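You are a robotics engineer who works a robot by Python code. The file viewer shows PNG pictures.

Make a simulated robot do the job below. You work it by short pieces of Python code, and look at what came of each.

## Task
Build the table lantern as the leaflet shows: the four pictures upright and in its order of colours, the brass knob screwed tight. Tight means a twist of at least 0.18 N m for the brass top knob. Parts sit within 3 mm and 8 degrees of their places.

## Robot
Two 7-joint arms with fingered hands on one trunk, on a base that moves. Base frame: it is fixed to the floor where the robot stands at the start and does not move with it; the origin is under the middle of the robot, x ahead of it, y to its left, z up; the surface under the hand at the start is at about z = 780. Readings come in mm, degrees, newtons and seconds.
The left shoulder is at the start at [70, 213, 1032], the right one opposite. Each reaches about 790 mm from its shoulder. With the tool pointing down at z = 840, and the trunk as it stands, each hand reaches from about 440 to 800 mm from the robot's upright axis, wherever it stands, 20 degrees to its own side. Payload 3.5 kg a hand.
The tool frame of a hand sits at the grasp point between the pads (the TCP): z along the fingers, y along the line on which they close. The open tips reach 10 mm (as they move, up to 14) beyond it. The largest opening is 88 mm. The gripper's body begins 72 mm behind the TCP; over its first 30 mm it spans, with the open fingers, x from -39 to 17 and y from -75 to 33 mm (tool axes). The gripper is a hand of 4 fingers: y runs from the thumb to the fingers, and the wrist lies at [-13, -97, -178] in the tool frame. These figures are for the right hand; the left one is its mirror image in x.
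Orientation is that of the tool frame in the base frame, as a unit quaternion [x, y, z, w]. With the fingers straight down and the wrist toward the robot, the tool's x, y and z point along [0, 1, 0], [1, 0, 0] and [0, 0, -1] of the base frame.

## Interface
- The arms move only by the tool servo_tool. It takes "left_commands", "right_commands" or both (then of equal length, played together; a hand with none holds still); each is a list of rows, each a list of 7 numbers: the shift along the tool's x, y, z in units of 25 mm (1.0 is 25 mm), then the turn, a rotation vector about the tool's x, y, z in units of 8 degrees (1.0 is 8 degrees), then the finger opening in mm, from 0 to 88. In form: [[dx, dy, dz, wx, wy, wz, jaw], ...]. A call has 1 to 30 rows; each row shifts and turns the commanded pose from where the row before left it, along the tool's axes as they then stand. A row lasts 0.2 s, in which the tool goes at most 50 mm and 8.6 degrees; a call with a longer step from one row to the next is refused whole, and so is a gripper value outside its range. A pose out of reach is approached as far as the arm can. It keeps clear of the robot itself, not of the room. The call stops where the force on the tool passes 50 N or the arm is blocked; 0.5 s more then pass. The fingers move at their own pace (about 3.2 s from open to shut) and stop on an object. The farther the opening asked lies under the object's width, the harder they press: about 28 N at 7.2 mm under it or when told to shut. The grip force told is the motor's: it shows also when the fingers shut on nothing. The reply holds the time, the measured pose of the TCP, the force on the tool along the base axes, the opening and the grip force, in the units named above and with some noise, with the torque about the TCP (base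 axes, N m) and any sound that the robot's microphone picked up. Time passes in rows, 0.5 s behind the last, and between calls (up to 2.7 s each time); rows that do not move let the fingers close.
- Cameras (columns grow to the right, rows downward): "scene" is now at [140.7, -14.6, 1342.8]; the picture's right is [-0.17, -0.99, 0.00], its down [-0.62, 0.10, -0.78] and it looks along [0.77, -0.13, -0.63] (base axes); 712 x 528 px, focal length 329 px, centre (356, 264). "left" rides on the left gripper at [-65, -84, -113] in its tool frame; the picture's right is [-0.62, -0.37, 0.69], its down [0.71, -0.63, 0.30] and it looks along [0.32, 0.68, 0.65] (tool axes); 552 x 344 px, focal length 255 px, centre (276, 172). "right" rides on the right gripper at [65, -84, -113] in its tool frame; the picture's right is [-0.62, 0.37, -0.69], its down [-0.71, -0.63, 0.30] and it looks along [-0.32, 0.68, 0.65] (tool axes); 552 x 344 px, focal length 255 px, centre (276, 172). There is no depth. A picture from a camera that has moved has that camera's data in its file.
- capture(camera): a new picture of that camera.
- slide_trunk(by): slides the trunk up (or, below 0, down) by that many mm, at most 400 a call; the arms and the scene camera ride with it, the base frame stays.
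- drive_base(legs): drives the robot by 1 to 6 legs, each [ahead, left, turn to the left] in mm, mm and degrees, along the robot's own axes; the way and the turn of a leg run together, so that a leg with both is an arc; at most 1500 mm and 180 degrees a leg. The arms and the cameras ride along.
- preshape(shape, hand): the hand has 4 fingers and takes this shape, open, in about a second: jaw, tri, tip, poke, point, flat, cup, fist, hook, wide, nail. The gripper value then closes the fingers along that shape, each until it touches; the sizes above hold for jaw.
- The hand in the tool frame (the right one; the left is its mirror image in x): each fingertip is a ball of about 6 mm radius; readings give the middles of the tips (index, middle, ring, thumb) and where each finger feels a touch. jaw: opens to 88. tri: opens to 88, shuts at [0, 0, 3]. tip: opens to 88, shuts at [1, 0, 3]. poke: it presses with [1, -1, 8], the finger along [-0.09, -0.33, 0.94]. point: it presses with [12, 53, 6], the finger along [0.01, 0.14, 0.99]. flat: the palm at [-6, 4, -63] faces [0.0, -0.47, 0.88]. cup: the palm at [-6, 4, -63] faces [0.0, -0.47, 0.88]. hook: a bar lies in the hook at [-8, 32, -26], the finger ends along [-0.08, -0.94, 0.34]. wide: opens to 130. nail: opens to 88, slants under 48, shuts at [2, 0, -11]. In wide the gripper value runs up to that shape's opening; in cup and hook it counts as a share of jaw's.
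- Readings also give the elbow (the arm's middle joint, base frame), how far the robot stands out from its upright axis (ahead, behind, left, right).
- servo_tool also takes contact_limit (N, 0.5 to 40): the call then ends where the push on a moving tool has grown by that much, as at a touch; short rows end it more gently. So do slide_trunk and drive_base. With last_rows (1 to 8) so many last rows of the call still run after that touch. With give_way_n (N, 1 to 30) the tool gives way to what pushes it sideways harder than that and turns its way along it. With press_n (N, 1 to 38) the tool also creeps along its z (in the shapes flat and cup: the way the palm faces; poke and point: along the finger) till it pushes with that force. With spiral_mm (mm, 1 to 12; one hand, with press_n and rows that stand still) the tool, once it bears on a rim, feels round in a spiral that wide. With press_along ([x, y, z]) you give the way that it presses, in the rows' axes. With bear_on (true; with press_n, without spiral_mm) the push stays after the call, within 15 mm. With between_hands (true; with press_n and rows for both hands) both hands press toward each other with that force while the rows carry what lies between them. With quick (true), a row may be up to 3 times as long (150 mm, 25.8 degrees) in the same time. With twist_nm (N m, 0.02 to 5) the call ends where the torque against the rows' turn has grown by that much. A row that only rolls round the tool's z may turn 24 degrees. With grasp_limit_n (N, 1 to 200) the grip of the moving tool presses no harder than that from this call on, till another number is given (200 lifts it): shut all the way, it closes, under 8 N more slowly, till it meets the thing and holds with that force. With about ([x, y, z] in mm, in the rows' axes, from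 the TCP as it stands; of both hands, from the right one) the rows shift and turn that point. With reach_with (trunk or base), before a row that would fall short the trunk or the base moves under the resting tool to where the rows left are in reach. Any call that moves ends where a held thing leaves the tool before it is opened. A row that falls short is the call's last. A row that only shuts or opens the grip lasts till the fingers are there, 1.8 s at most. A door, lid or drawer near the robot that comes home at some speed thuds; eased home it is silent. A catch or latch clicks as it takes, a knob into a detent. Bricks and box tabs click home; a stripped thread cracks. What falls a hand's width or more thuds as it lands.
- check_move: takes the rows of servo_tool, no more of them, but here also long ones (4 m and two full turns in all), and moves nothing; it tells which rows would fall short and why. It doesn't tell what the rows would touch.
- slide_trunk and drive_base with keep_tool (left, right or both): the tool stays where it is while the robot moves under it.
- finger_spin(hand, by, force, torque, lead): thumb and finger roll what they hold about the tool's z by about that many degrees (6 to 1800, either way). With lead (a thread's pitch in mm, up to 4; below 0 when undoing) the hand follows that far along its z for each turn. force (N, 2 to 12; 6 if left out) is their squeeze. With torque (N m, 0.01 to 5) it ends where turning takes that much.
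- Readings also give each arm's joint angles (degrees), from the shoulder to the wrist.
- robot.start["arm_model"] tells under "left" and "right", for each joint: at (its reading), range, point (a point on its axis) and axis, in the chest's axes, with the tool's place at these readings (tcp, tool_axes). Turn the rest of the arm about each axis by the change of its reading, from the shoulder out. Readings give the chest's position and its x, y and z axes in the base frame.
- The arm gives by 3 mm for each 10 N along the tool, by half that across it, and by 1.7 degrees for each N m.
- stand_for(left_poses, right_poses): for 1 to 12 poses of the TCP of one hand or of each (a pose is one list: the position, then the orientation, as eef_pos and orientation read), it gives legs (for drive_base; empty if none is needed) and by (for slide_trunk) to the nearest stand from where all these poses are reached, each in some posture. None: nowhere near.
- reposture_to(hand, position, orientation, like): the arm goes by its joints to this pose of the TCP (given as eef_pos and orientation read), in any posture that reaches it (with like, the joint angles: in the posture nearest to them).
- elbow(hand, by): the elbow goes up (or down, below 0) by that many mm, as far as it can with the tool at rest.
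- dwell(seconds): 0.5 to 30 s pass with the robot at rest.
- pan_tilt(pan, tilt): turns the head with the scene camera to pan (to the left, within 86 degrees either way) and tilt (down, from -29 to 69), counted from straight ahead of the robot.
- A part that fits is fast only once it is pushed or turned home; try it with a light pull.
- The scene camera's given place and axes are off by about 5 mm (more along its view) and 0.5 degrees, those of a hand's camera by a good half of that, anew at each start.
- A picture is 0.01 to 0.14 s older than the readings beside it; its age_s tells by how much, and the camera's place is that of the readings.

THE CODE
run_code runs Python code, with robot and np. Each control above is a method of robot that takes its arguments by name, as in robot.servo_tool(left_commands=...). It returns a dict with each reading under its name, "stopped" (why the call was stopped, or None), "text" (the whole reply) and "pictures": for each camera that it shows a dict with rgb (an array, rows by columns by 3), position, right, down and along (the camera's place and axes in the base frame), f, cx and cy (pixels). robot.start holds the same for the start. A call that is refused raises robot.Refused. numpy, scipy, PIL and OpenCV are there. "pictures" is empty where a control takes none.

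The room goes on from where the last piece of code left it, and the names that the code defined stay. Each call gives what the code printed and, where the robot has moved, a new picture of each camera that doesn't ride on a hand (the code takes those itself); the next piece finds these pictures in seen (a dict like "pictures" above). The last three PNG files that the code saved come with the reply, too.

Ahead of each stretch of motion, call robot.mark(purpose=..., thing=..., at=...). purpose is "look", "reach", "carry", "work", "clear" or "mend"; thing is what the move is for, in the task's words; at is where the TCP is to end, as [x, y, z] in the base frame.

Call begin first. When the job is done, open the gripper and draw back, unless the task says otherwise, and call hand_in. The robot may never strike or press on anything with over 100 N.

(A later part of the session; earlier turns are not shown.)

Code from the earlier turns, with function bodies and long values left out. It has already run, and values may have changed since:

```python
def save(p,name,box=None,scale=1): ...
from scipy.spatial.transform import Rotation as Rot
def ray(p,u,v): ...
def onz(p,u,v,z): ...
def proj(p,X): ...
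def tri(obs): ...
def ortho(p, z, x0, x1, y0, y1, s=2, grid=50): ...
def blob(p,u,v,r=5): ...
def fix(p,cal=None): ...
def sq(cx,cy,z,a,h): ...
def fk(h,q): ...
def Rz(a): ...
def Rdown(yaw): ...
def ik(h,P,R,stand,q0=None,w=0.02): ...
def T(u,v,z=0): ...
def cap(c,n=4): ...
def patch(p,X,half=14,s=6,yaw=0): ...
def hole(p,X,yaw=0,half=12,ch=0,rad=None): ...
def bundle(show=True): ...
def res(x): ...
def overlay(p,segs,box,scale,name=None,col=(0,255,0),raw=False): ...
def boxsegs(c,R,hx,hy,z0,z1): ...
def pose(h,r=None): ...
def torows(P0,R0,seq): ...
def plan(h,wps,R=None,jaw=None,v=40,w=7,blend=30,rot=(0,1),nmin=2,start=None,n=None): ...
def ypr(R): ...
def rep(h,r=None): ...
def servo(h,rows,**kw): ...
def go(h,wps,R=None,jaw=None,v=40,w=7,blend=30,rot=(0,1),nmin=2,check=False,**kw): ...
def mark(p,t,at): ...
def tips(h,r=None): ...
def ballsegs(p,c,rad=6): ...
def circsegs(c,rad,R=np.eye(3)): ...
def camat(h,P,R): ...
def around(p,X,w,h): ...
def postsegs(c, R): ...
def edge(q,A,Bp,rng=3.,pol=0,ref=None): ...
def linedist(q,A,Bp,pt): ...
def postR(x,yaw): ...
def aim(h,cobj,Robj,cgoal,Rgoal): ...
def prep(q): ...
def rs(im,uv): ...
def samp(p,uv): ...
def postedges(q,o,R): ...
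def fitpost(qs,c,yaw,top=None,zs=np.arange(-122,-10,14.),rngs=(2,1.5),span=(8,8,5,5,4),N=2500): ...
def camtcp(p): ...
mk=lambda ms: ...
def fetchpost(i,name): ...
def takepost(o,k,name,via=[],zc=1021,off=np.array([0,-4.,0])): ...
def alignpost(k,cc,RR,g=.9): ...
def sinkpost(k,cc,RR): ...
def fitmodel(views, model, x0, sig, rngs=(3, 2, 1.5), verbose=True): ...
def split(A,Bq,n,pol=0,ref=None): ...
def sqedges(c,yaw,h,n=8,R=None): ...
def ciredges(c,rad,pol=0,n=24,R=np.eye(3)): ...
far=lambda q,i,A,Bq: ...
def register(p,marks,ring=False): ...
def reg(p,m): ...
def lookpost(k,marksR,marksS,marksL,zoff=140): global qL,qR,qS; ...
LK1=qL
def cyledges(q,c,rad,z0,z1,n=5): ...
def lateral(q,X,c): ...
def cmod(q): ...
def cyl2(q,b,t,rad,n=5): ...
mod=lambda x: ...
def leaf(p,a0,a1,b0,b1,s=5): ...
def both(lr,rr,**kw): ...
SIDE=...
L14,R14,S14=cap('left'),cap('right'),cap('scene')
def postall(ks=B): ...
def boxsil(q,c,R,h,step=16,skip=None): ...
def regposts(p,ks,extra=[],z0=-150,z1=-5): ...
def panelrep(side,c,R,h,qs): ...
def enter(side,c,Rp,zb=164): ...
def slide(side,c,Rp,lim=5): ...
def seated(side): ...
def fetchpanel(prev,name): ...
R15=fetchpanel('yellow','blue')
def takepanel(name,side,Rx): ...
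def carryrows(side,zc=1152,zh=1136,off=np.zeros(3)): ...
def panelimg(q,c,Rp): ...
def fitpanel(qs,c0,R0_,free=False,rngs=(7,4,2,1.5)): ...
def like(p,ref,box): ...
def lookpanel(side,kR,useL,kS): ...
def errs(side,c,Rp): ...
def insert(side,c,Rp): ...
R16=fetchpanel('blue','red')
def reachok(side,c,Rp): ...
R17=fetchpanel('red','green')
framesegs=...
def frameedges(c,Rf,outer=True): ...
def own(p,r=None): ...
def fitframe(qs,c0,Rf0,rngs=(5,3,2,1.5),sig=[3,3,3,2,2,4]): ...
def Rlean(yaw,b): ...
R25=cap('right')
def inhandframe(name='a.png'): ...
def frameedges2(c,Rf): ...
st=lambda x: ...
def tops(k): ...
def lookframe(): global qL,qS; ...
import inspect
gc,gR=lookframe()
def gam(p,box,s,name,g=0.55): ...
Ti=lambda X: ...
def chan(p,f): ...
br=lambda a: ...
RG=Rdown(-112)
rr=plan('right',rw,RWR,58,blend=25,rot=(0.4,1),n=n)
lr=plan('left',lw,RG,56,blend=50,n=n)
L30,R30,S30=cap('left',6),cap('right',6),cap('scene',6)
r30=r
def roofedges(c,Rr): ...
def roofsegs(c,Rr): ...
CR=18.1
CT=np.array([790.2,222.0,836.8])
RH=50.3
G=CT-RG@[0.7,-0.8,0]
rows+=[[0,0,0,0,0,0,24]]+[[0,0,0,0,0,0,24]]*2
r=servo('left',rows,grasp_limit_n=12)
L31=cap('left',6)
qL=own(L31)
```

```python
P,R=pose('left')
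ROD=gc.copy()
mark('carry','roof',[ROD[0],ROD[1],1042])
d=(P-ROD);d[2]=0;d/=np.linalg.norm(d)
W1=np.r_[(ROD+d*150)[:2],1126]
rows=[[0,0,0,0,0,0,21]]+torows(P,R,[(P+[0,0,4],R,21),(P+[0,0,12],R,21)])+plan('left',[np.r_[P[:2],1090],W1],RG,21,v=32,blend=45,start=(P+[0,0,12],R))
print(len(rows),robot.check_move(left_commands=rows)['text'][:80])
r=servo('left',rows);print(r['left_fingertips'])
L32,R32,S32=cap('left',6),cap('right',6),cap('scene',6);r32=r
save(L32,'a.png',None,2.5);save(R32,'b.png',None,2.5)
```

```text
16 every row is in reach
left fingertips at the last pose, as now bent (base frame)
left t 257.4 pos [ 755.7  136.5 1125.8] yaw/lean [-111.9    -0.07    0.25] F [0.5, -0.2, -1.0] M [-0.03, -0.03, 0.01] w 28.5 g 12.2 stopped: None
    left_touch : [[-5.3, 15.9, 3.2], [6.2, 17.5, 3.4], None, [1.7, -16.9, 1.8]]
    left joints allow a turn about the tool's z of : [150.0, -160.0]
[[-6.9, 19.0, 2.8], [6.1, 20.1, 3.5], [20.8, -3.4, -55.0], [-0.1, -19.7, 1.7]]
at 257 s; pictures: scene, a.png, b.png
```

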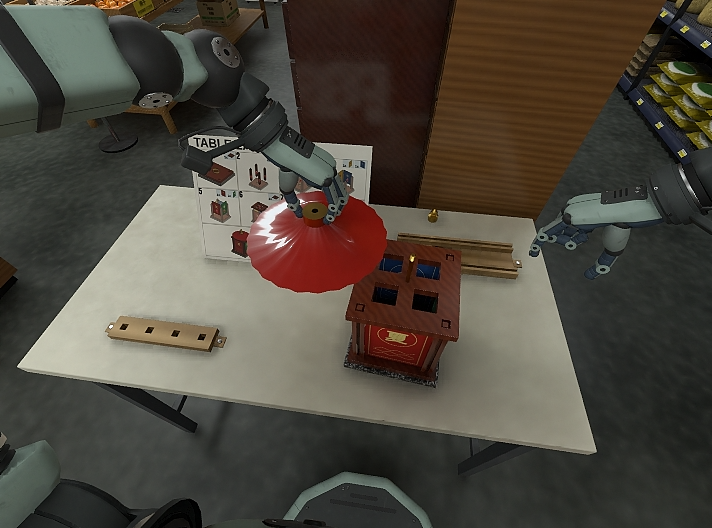

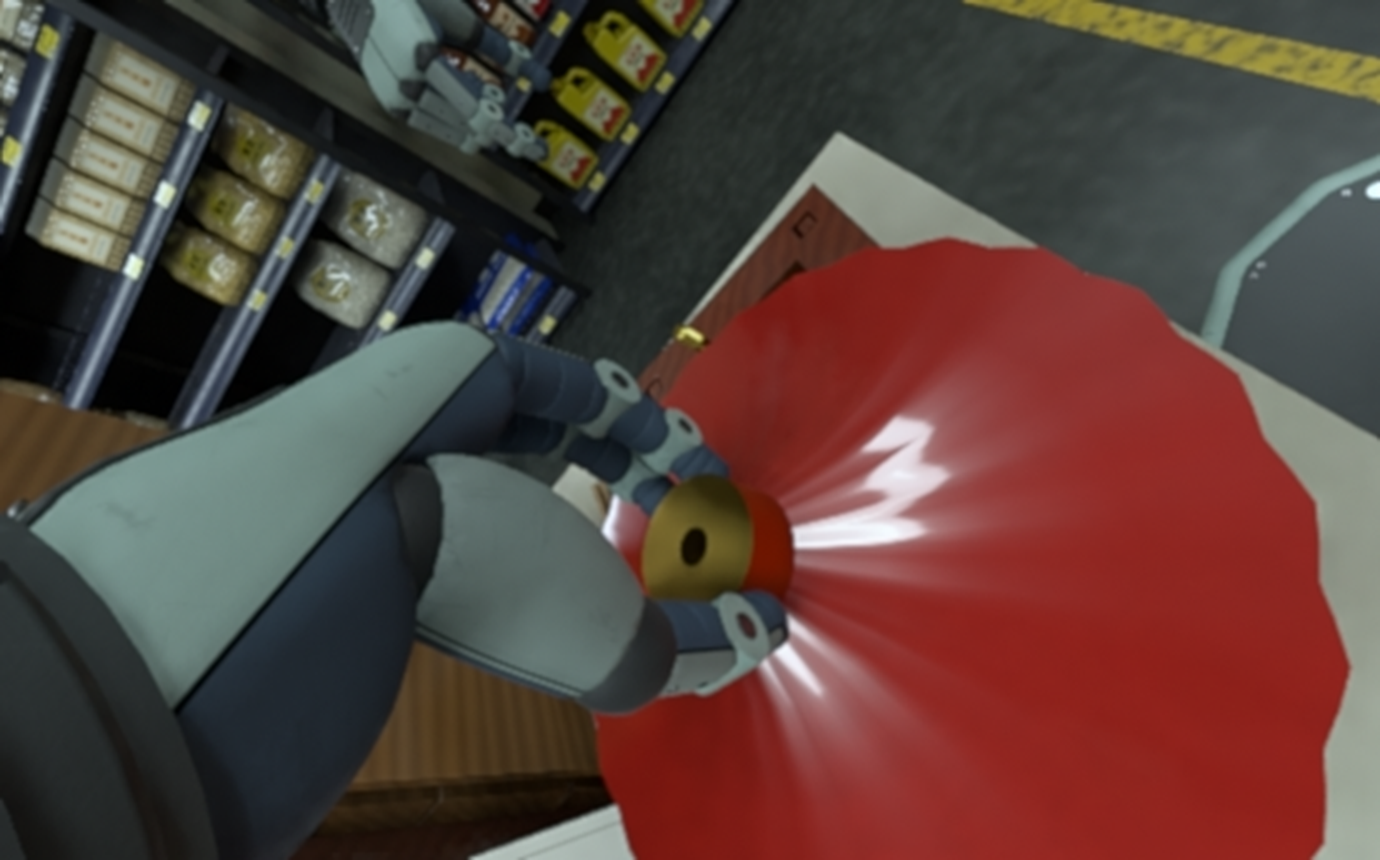

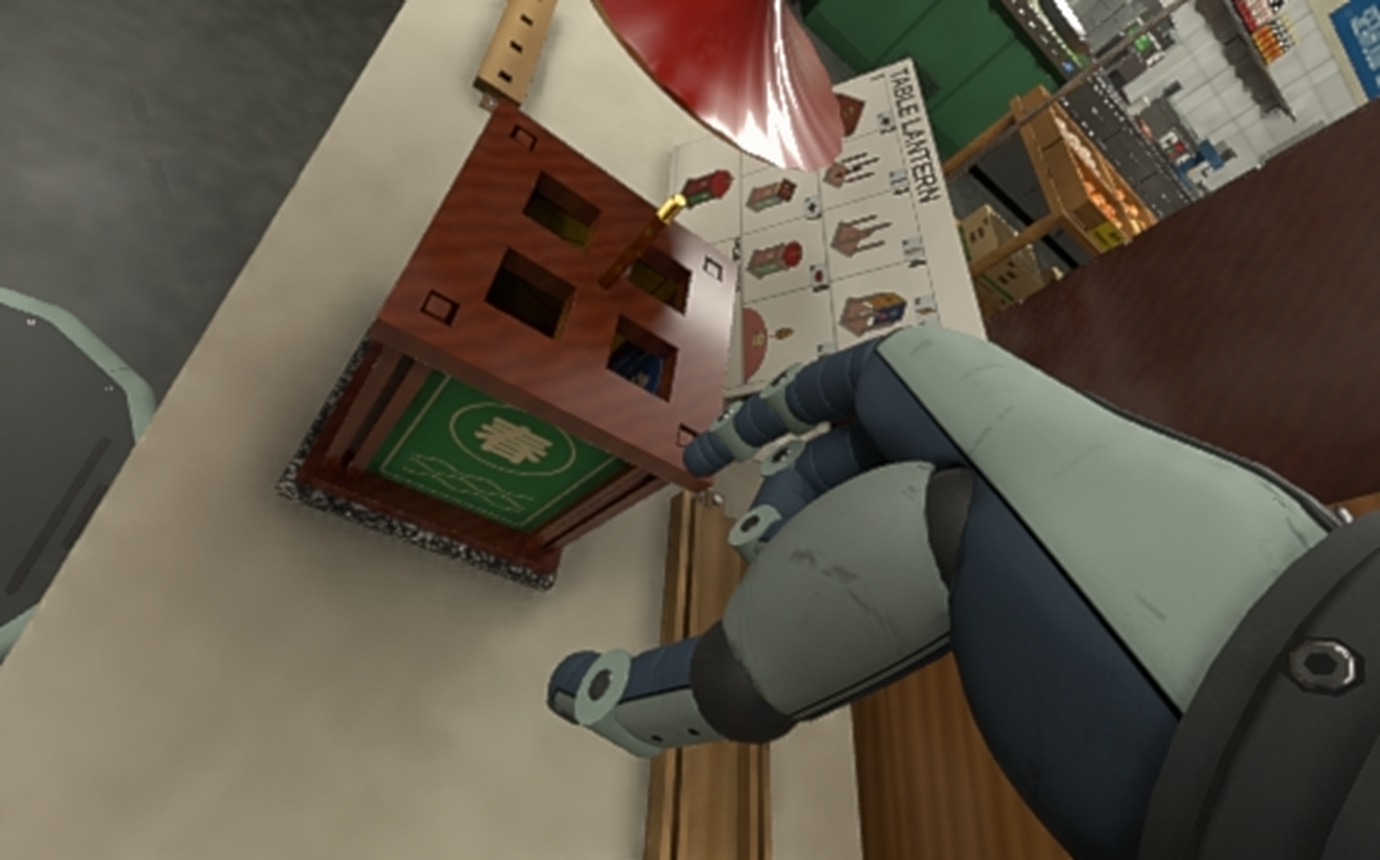

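```python
qL,qR,qS=own(L32),own(R32),fix(S32)
st=lambda x:(gc+x[:3],Rot.from_rotvec(np.radians(x[3:])).as_matrix()@gR)
fc2,fR2=st(fitmodel([(fix(S30),None),(own(R30,r30),None)],lambda x:frameedges2(*st(x)),np.zeros(6),[2,2,2,.3,.3,.5],rngs=(2,1.5,1.2)))
print(fc2,Rot.from_matrix(fR2).as_euler('zyx',degrees=True))
RT=fc2+[0,0,68]
def rodsegs(t): return circsegs(t,3.3)+circsegs(t-[0,0,1],4)+circsegs(t-[0,0,14],4)+circsegs(t-[0,0,68],3.8)
def ar(q,X,w,h):
    u,v=proj(q,X);return (int(u-w/2),int(v-h/2),int(u-w/2)+w,int(v-h/2)+h)
ims=[overlay(q,rodsegs(RT),ar(q,RT-[0,0,5],30,30),15,raw=True) for q in (qL,qR,qS)]
ims2=[overlay(q,[],ar(q,RT-[0,0,5],30,30),15,raw=True) for q in (qL,qR,qS)]
print([ar(q,RT-[0,0,5],30,30) for q in (qL,qR,qS)])
save(np.vstack([np.hstack(ims),np.hstack(ims2)]),'a.png')
P,R=pose('left')
rd=lambda a:60+1.5*(a[...,0]-a[...,1])
def roofedges(c,Rr): return ciredges(c,CR,R=Rr)+ciredges(c+.5*Rr[:,2],4.1,R=Rr,n=8)+ciredges(c-Rr[:,2]*RH,106,n=48,R=Rr)
def fitroof(qs,c0,sig=[3,3,3,3,3],rngs=(6,4,3,2)):
    st=lambda x:(c0+x[:3],Rot.from_rotvec(np.radians([x[3],x[4],0])).as_matrix())
    return st(fitmodel([(chan(q,br),lambda q,i,A,B:i<32) for q in qs]+[(chan(q,rd),lambda q,i,A,B:i>=32) for q in qs],lambda x:roofedges(*st(x)),np.zeros(5),sig,rngs=rngs))
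c0=P+R@[.5,0,-3.5]
print('check on table',fitroof([own(L30,r30)],CT)[0])
cL,RrL=fitroof([qL],c0);print('left only',cL,R.T@(cL-P))
cS,RrS=fitroof([qS],c0);print('scene only',cS)
cA,RrA=fitroof([qL,qS,qR],c0);print('all',cA)
overlay(qL,roofsegs(cL,RrL),(200,80,552,344),4,'b.png',raw=True);overlay(qS,roofsegs(cS,RrS),(240,170,400,300),7,'c.png',raw=True)
```

```text
fit [ 0.18 -0.1  -1.55 -0.06 -0.29 -0.21] n 158 med px 0.27 sd [0.15 0.13 0.2  0.14 0.16 0.1 ]
[700.14  -0.88 988.96] [-26.07  -0.44   0.01]
[(261, 120, 291, 150), (253, 68, 283, 98), (397, 242, 427, 272)]
 fit [-0.3   1.25  1.57  0.2   0.01] n 56 med px 0.21 sd [0.12 0.14 0.15 0.12 0.09]
check on table [789.9  223.25 838.37]
 fit [0.69 0.25 1.9  0.75 0.35] n 52 med px 0.19 sd [0.12 0.12 0.14 0.11 0.1 ]
left only [ 756.86  136.55 1131.2 ] [ 1.04 -0.49 -5.4 ]
 fit [ 0.56 -0.68 -0.31  0.89  0.23] n 77 med px 0.11 sd [0.42 0.15 0.45 0.15 0.15]
scene only [ 756.73  135.62 1128.99]
 fit [ 0.6  -0.9   0.22  0.84  0.72] n 146 med px 0.28 sd [0.13 0.14 0.13 0.11 0.09]
all [ 756.77  135.4  1129.52]
at 257 s; pictures: a.png, b.png, c.png
```

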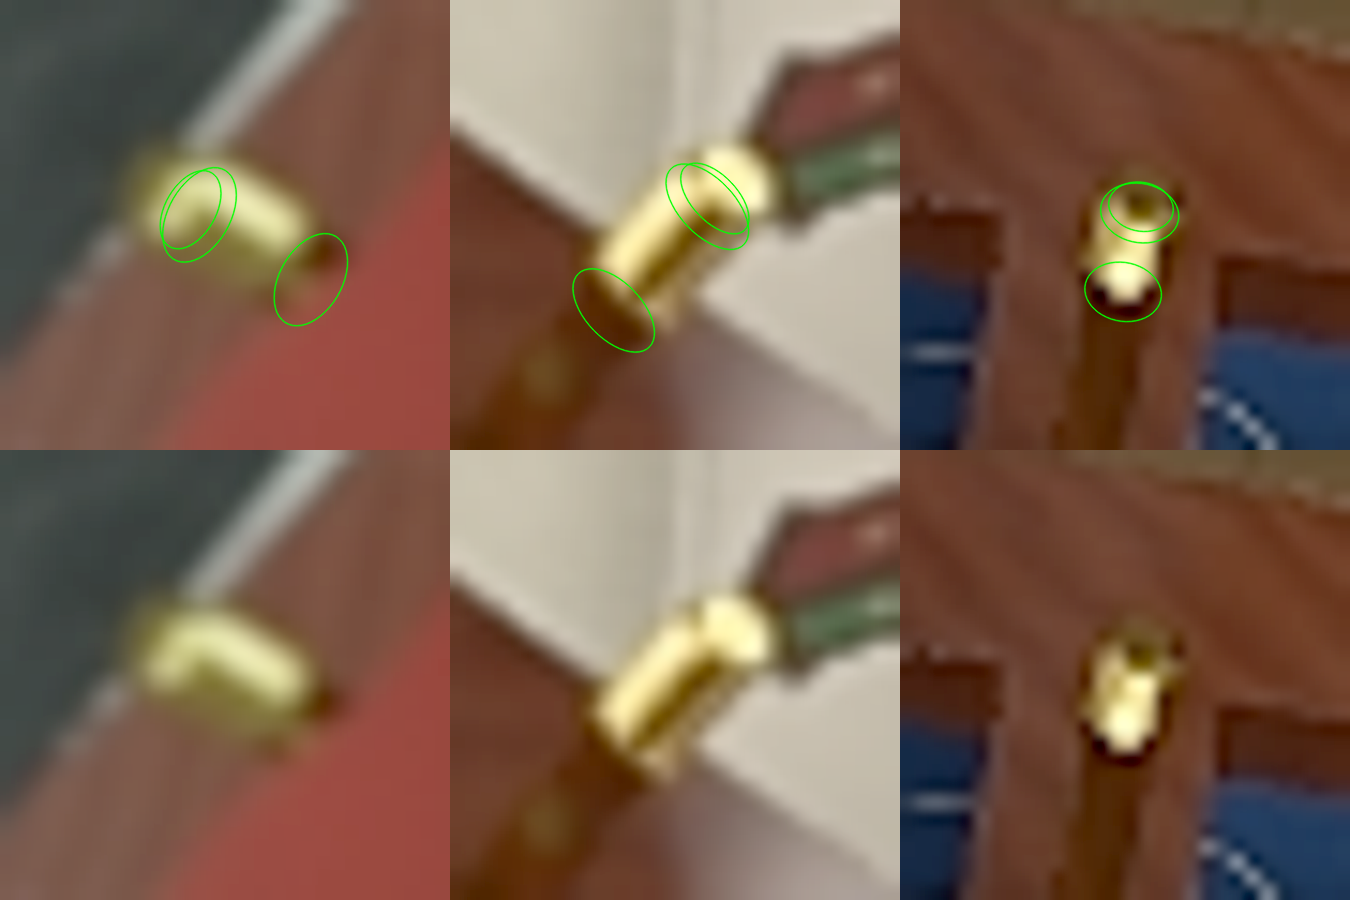

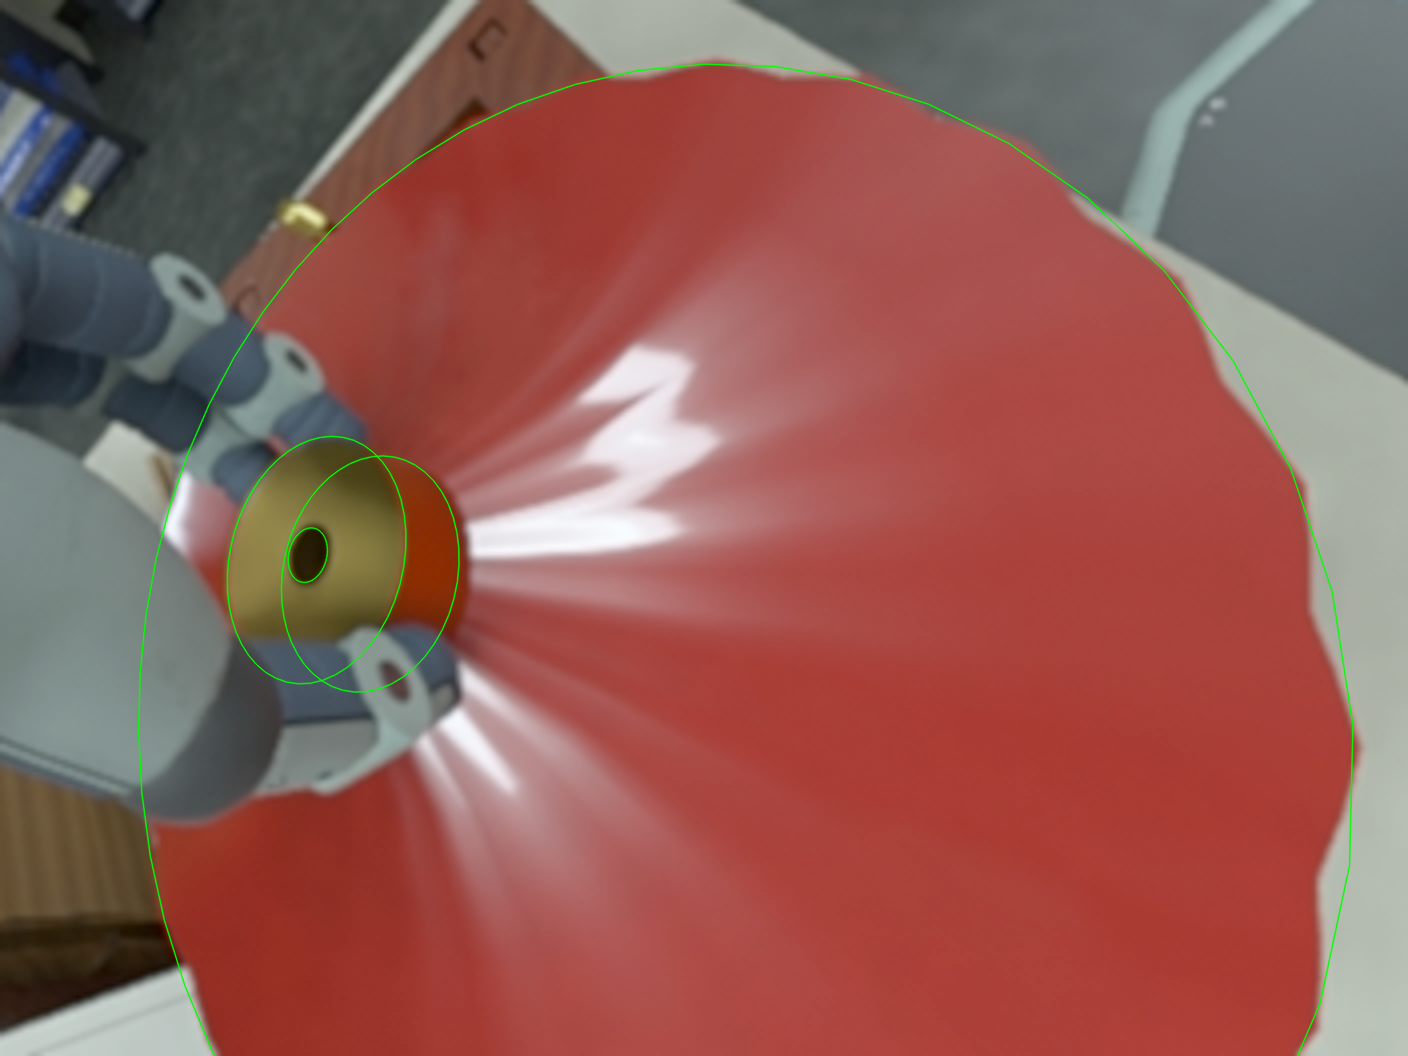

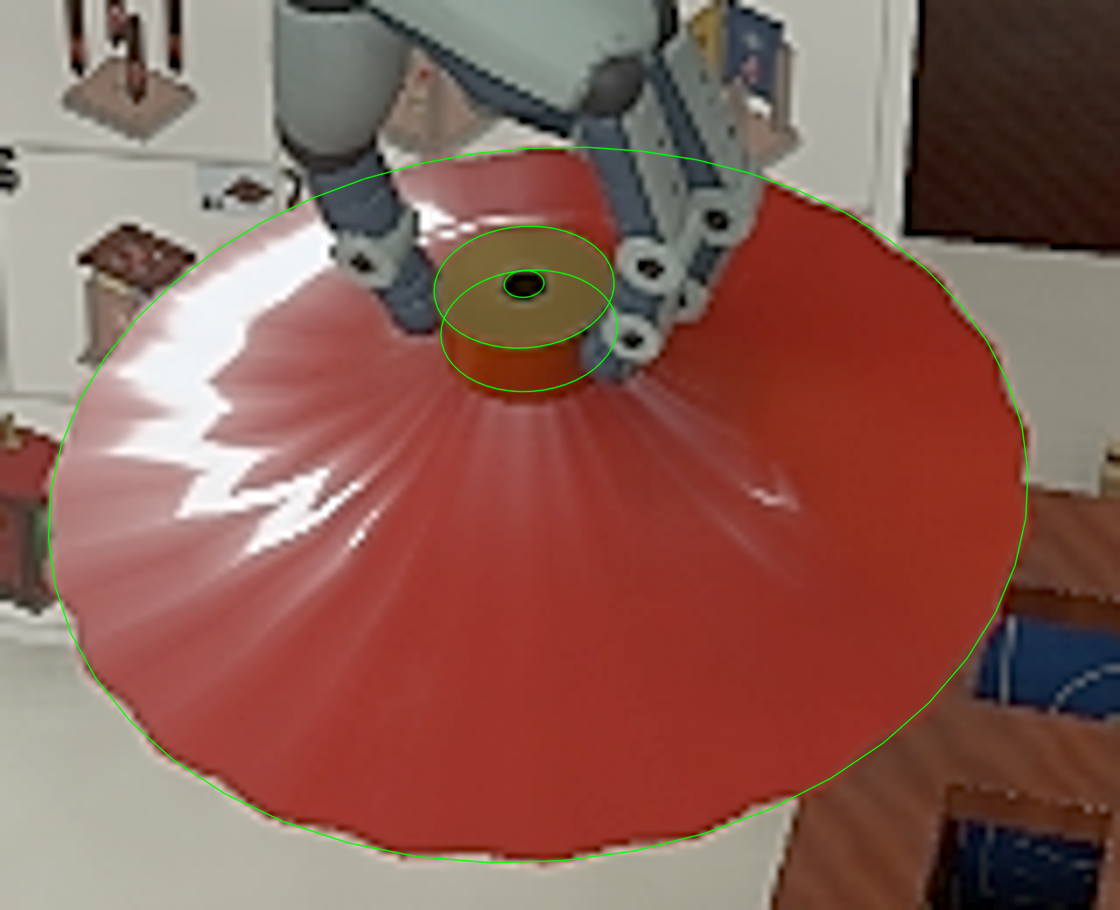

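```python
RT,e=tri([(qL,261+175/15,120+197/15),(qR,253+283/15,68+183/15),(qS,397+240/15,242+200/15)]);print(RT,e)
RT2,e=tri([(qR,253+283/15,68+183/15),(qS,397+240/15,242+200/15)]);print(RT2,e)
qS32,qR32=qS,qR
Rr=Rot.from_rotvec(np.radians([.75,.35,0])).as_matrix()
cgoal=np.r_[RT[:2],RT[2]+55+6]
Pg,Rg=aim('left',(cA+cL)/2,Rr,cgoal,np.eye(3));print(Pg)
P,R=pose('left')
r=go('left',[Pg+[0,0,3]+d*15,Pg],Rg,v=28,blend=10)
def lookroof():
    global qL,qR,qS
    Lx,Rx,Sx=cap('left',6),cap('right',6),cap('scene',6);P,R=pose('left')
    qL=own(Lx);qS=like(Sx,qS32,(60,305,330,420));qR=like(Rx,qR32,(100,160,260,250))
    c0=P+R@[1,-.3,-4.5]
    a=fitroof([qL],c0);b=fitroof([qS,qR],c0)
    print('left',a[0]-RT,'in tool',R.T@(a[0]-P),'static',b[0]-RT2)
    overlay(qR,roofsegs(*b)+rodsegs(RT2),(150,0,380,200),5,'b.png',raw=True);overlay(qS,roofsegs(*b)+rodsegs(RT2),(330,170,510,350),6,'c.png',raw=True)
    return a,b
a,b=lookroof()
```

```text
[ 700.04   -0.71 1058.81] [array([0. , 0.2]), array([-0.4, -0.1]), array([ 0.1, -0.3])]
[ 700.33   -0.62 1058.52] [array([-0.3,  0. ]), array([-0. , -0.3])]
[ 698.96   -0.25 1115.24]
left t 260.0 pos [ 699.9    0.9 1114.4] yaw/lean [-112.01    0.02   -0.47] F [0.9, 0.5, -1.1] M [-0.03, 0.0, 0.02] w 28.6 g 11.3 stopped: None
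    left_touch : [[-6.3, 16.1, 3.2], [5.7, 16.8, 3.0], None, [1.2, -16.9, 1.9]]
    left joints allow a turn about the tool's z of : [90.0, -120.0]
 shift scene [-0.17  0.03]
 shift right [ 0.22 -0.33]
 fit [ 0.04  0.23  0.64 -0.36  0.5 ] n 53 med px 0.18 sd [0.12 0.15 0.15 0.1  0.1 ]
 fit [ 0.23 -1.4  -1.58 -0.31  0.26] n 125 med px 0.19 sd [0.15 0.12 0.14 0.09 0.09]
left [ 0.93  1.78 60.73] in tool [ 0.95 -0.52 -5.14] static [ 0.84  0.06 58.8 ]
at 260 s; pictures: scene, b.png, c.png
```

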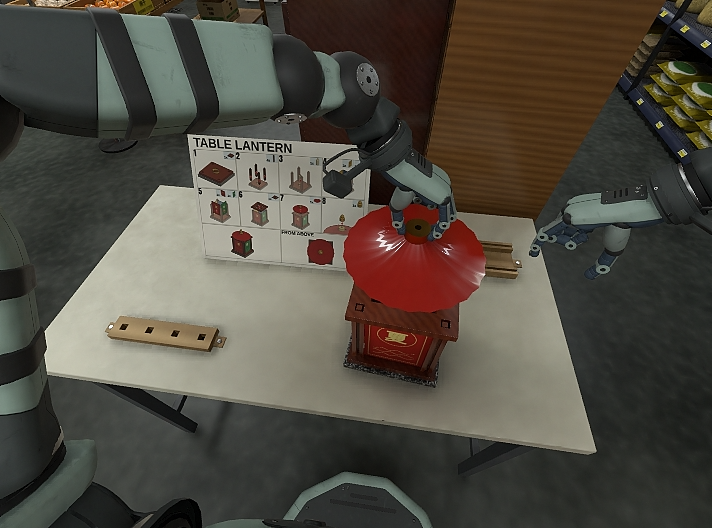

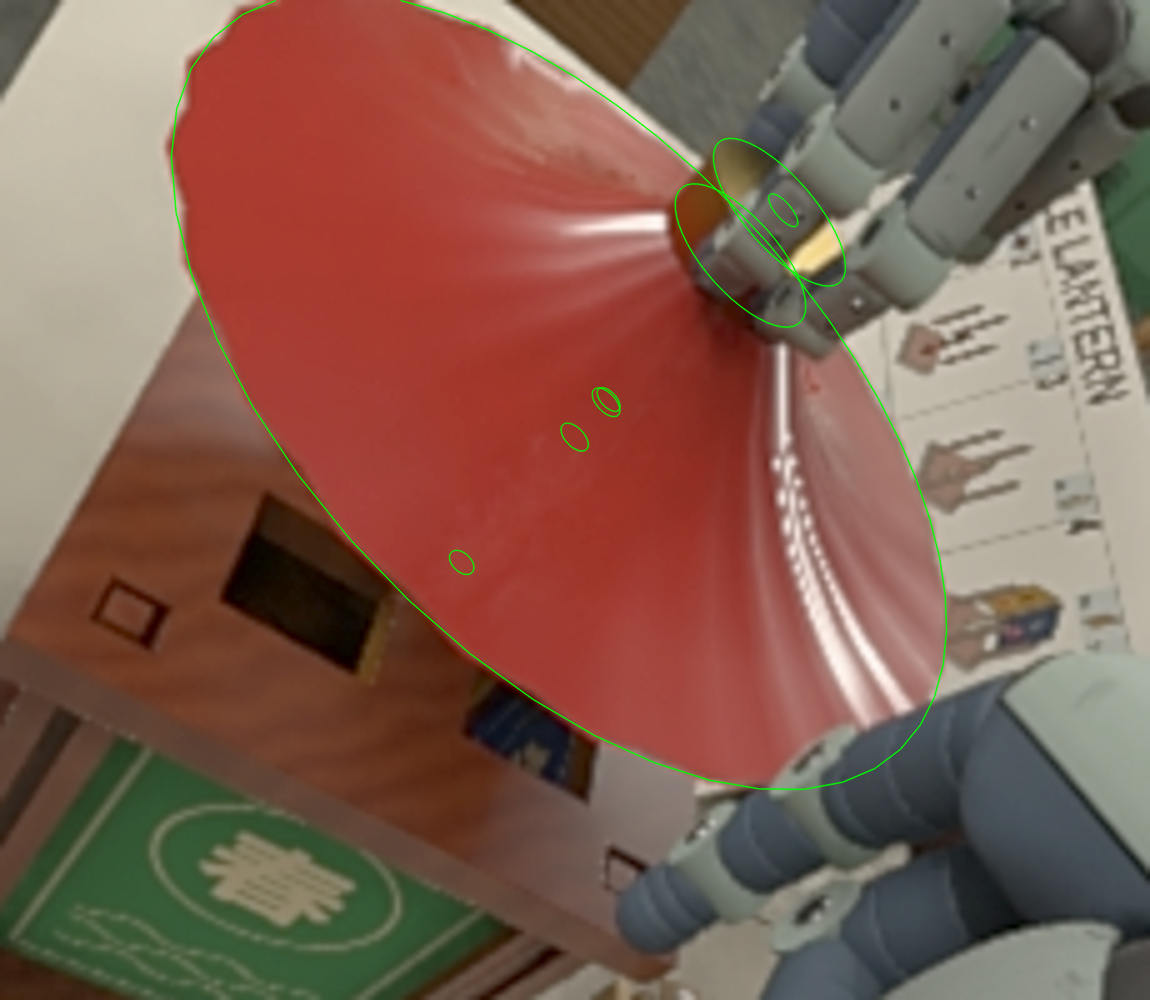

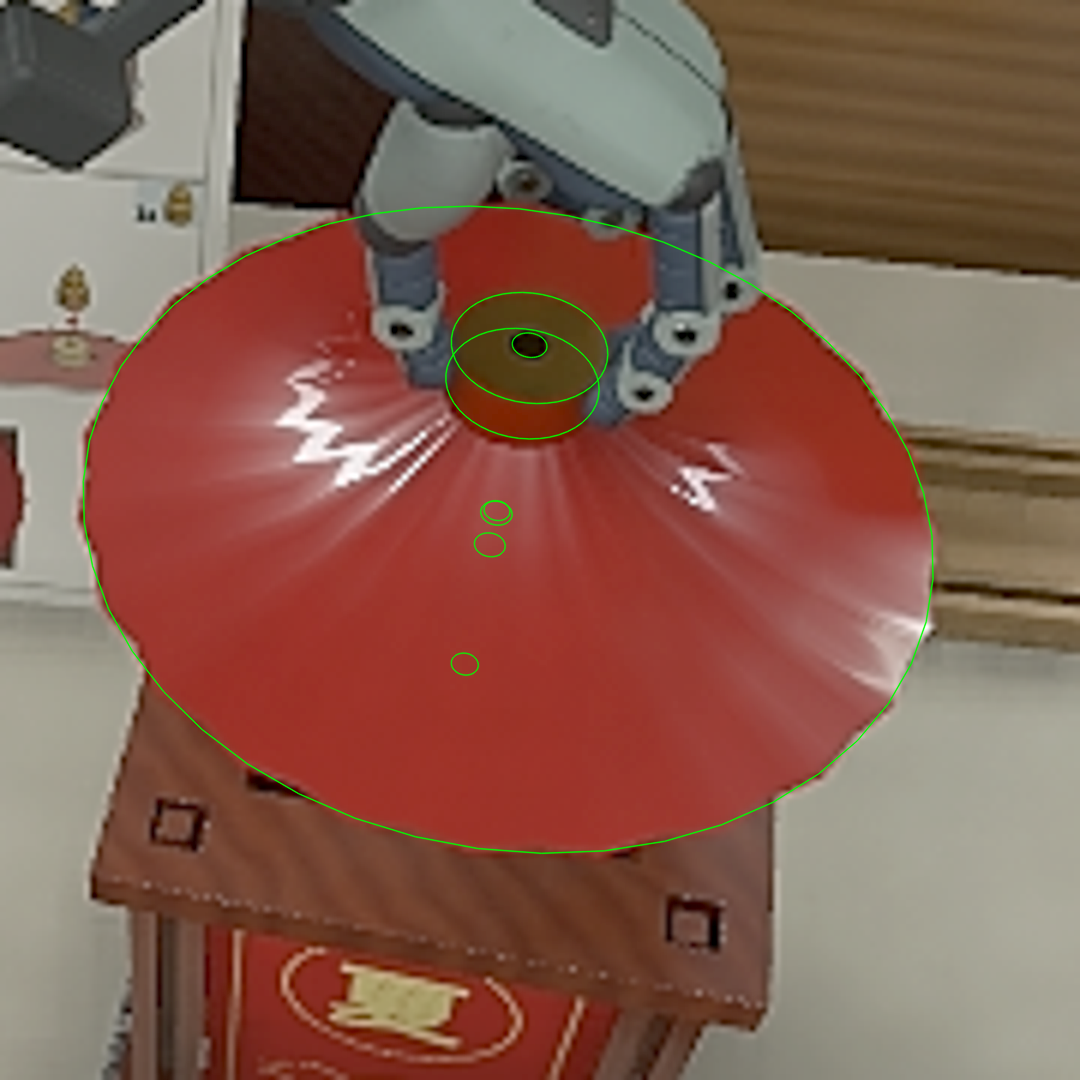

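```python
P,R=pose('left')
c=np.array([-.7,-.3,0])
r=go('left',[P+c-[0,0,3],np.r_[(P+c)[:2],1036]],v=5,blend=2,contact_limit=3.5)
a,b=lookroof()
save(qL,'a.png',(200,120,380,300),5)
```

```text
left t 264.1 pos [ 699.     1.2 1045. ] yaw/lean [-112.01    0.02   -0.47] F [-0.5, 0.8, -0.9] M [-0.03, -0.02, -0.01] w 29.4 g 11.8 stopped: stopped in row 18 (left hand): the force on the tool changed by as much as was asked; the commanded pose now lies on the row's line, as far along as the tool got
    left_touch : [[-6.4, 15.6, 3.6], [6.2, 16.6, 2.9], None, [1.8, -17.2, 2.3]]
    left joints allow a turn about the tool's z of : [120.0, -110.0]
    stopped in row 18 (left hand) : the force on the tool changed by as much as was asked; the commanded pose now lies on the row's line, as far along as the tool got
 shift scene [9.25 1.51]
 shift right [-0.07 -0.18]
 fit [0.45 0.36 1.09 0.   0.16] n 53 med px 0.29 sd [0.17 0.17 0.16 0.13 0.11]
 fit [ 0.05 -2.64 -2.35  0.05 -0.18] n 81 med px 0.29 sd [0.25 0.26 0.35 0.15 0.15]
left [ 0.44  2.21 -8.22] in tool [ 1.29 -0.79 -5.59] static [ -0.24  -0.88 -11.37]
at 264 s; pictures: scene, b.png, c.png, a.png
```

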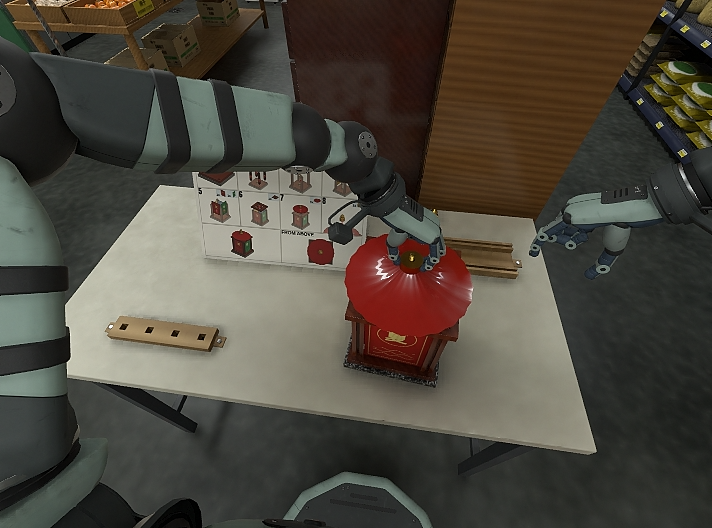

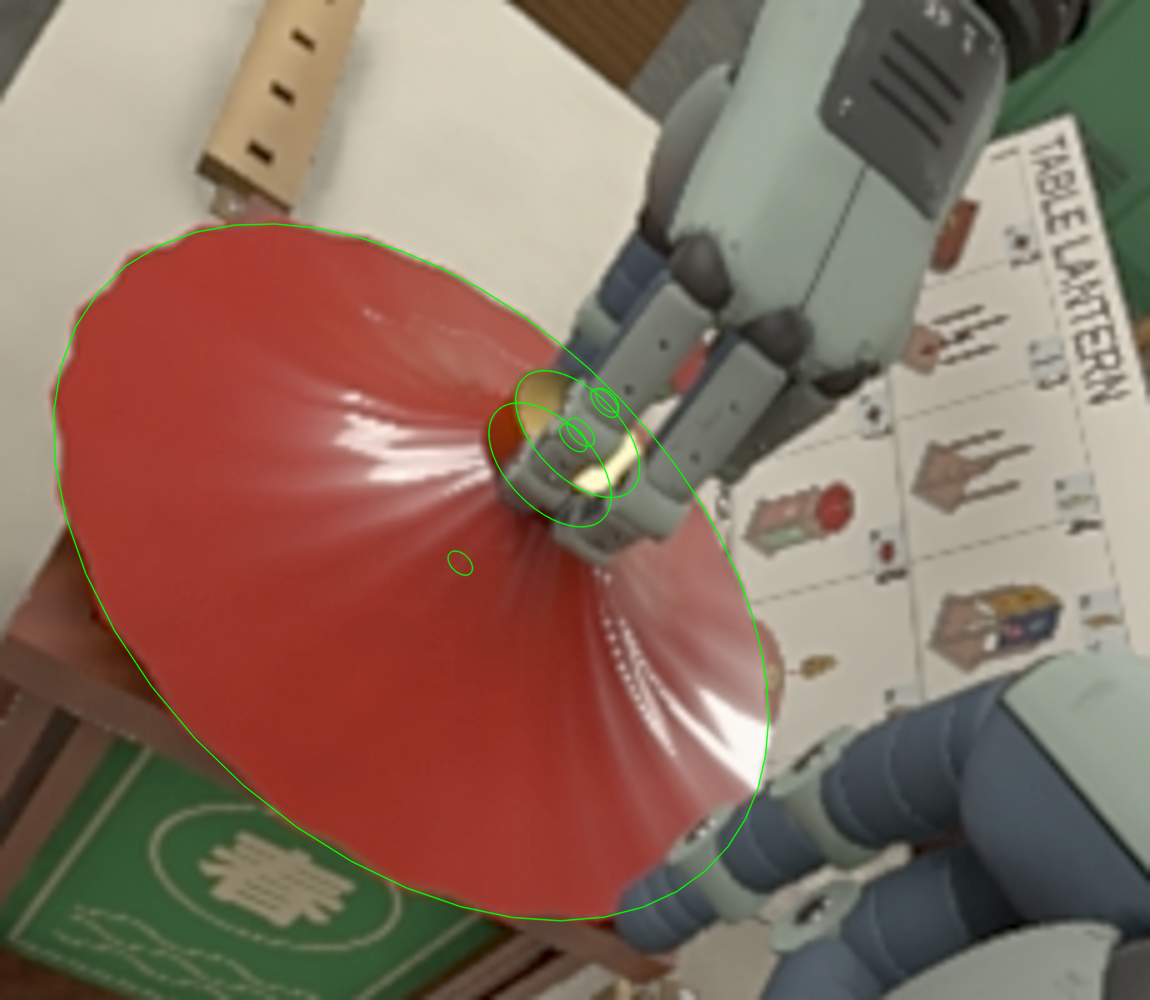

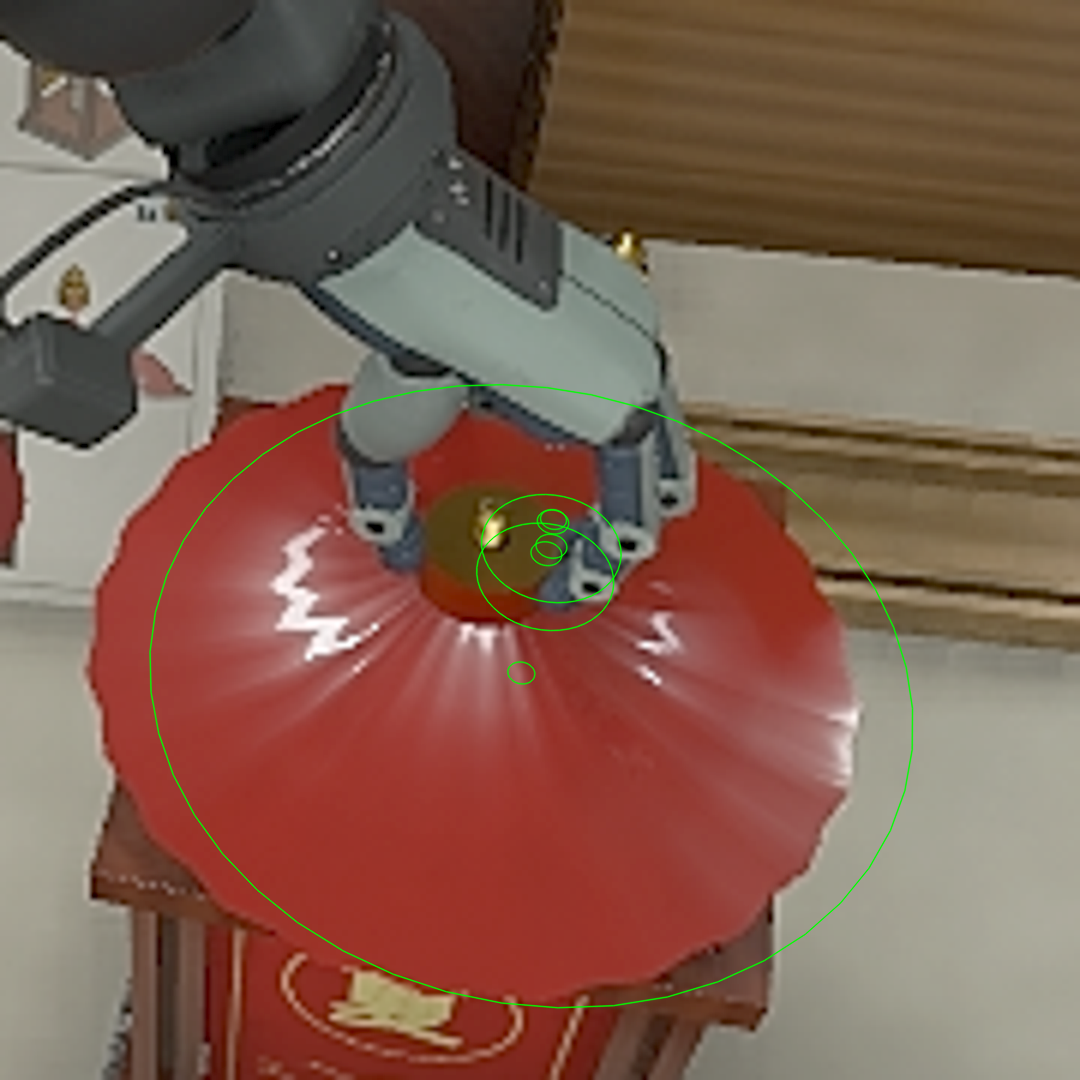

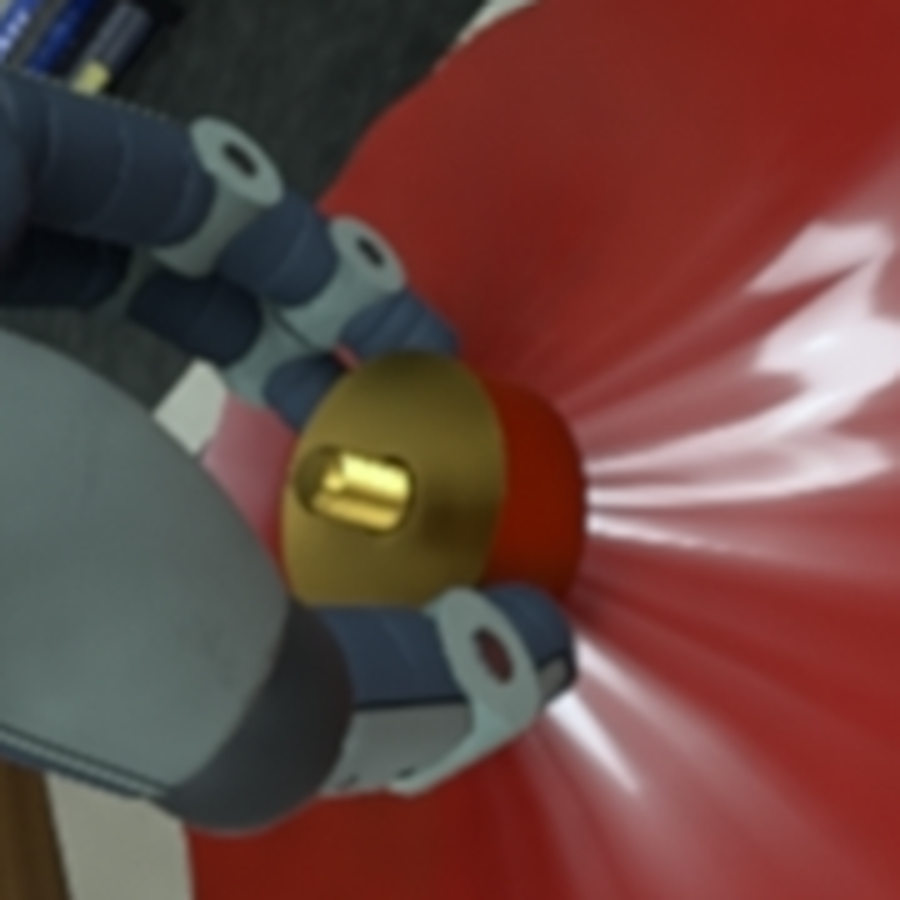

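```python
def g2(p,g=.6): return (255*(p['rgb']/255.)**g).astype(np.uint8)
save(np.vstack([np.hstack([g2(R15),g2(R16)]),np.hstack([g2(R25),g2(L32)])]),'a.png',None,1.4)
save(np.vstack([np.hstack([g2(LK1),g2(L30)]),np.hstack([g2(R17),g2(R14)])]),'b.png',None,1.4)
save(g2(S32),'c.png',None,2)
```

```text
at 264 s; pictures: a.png, b.png, c.png
```

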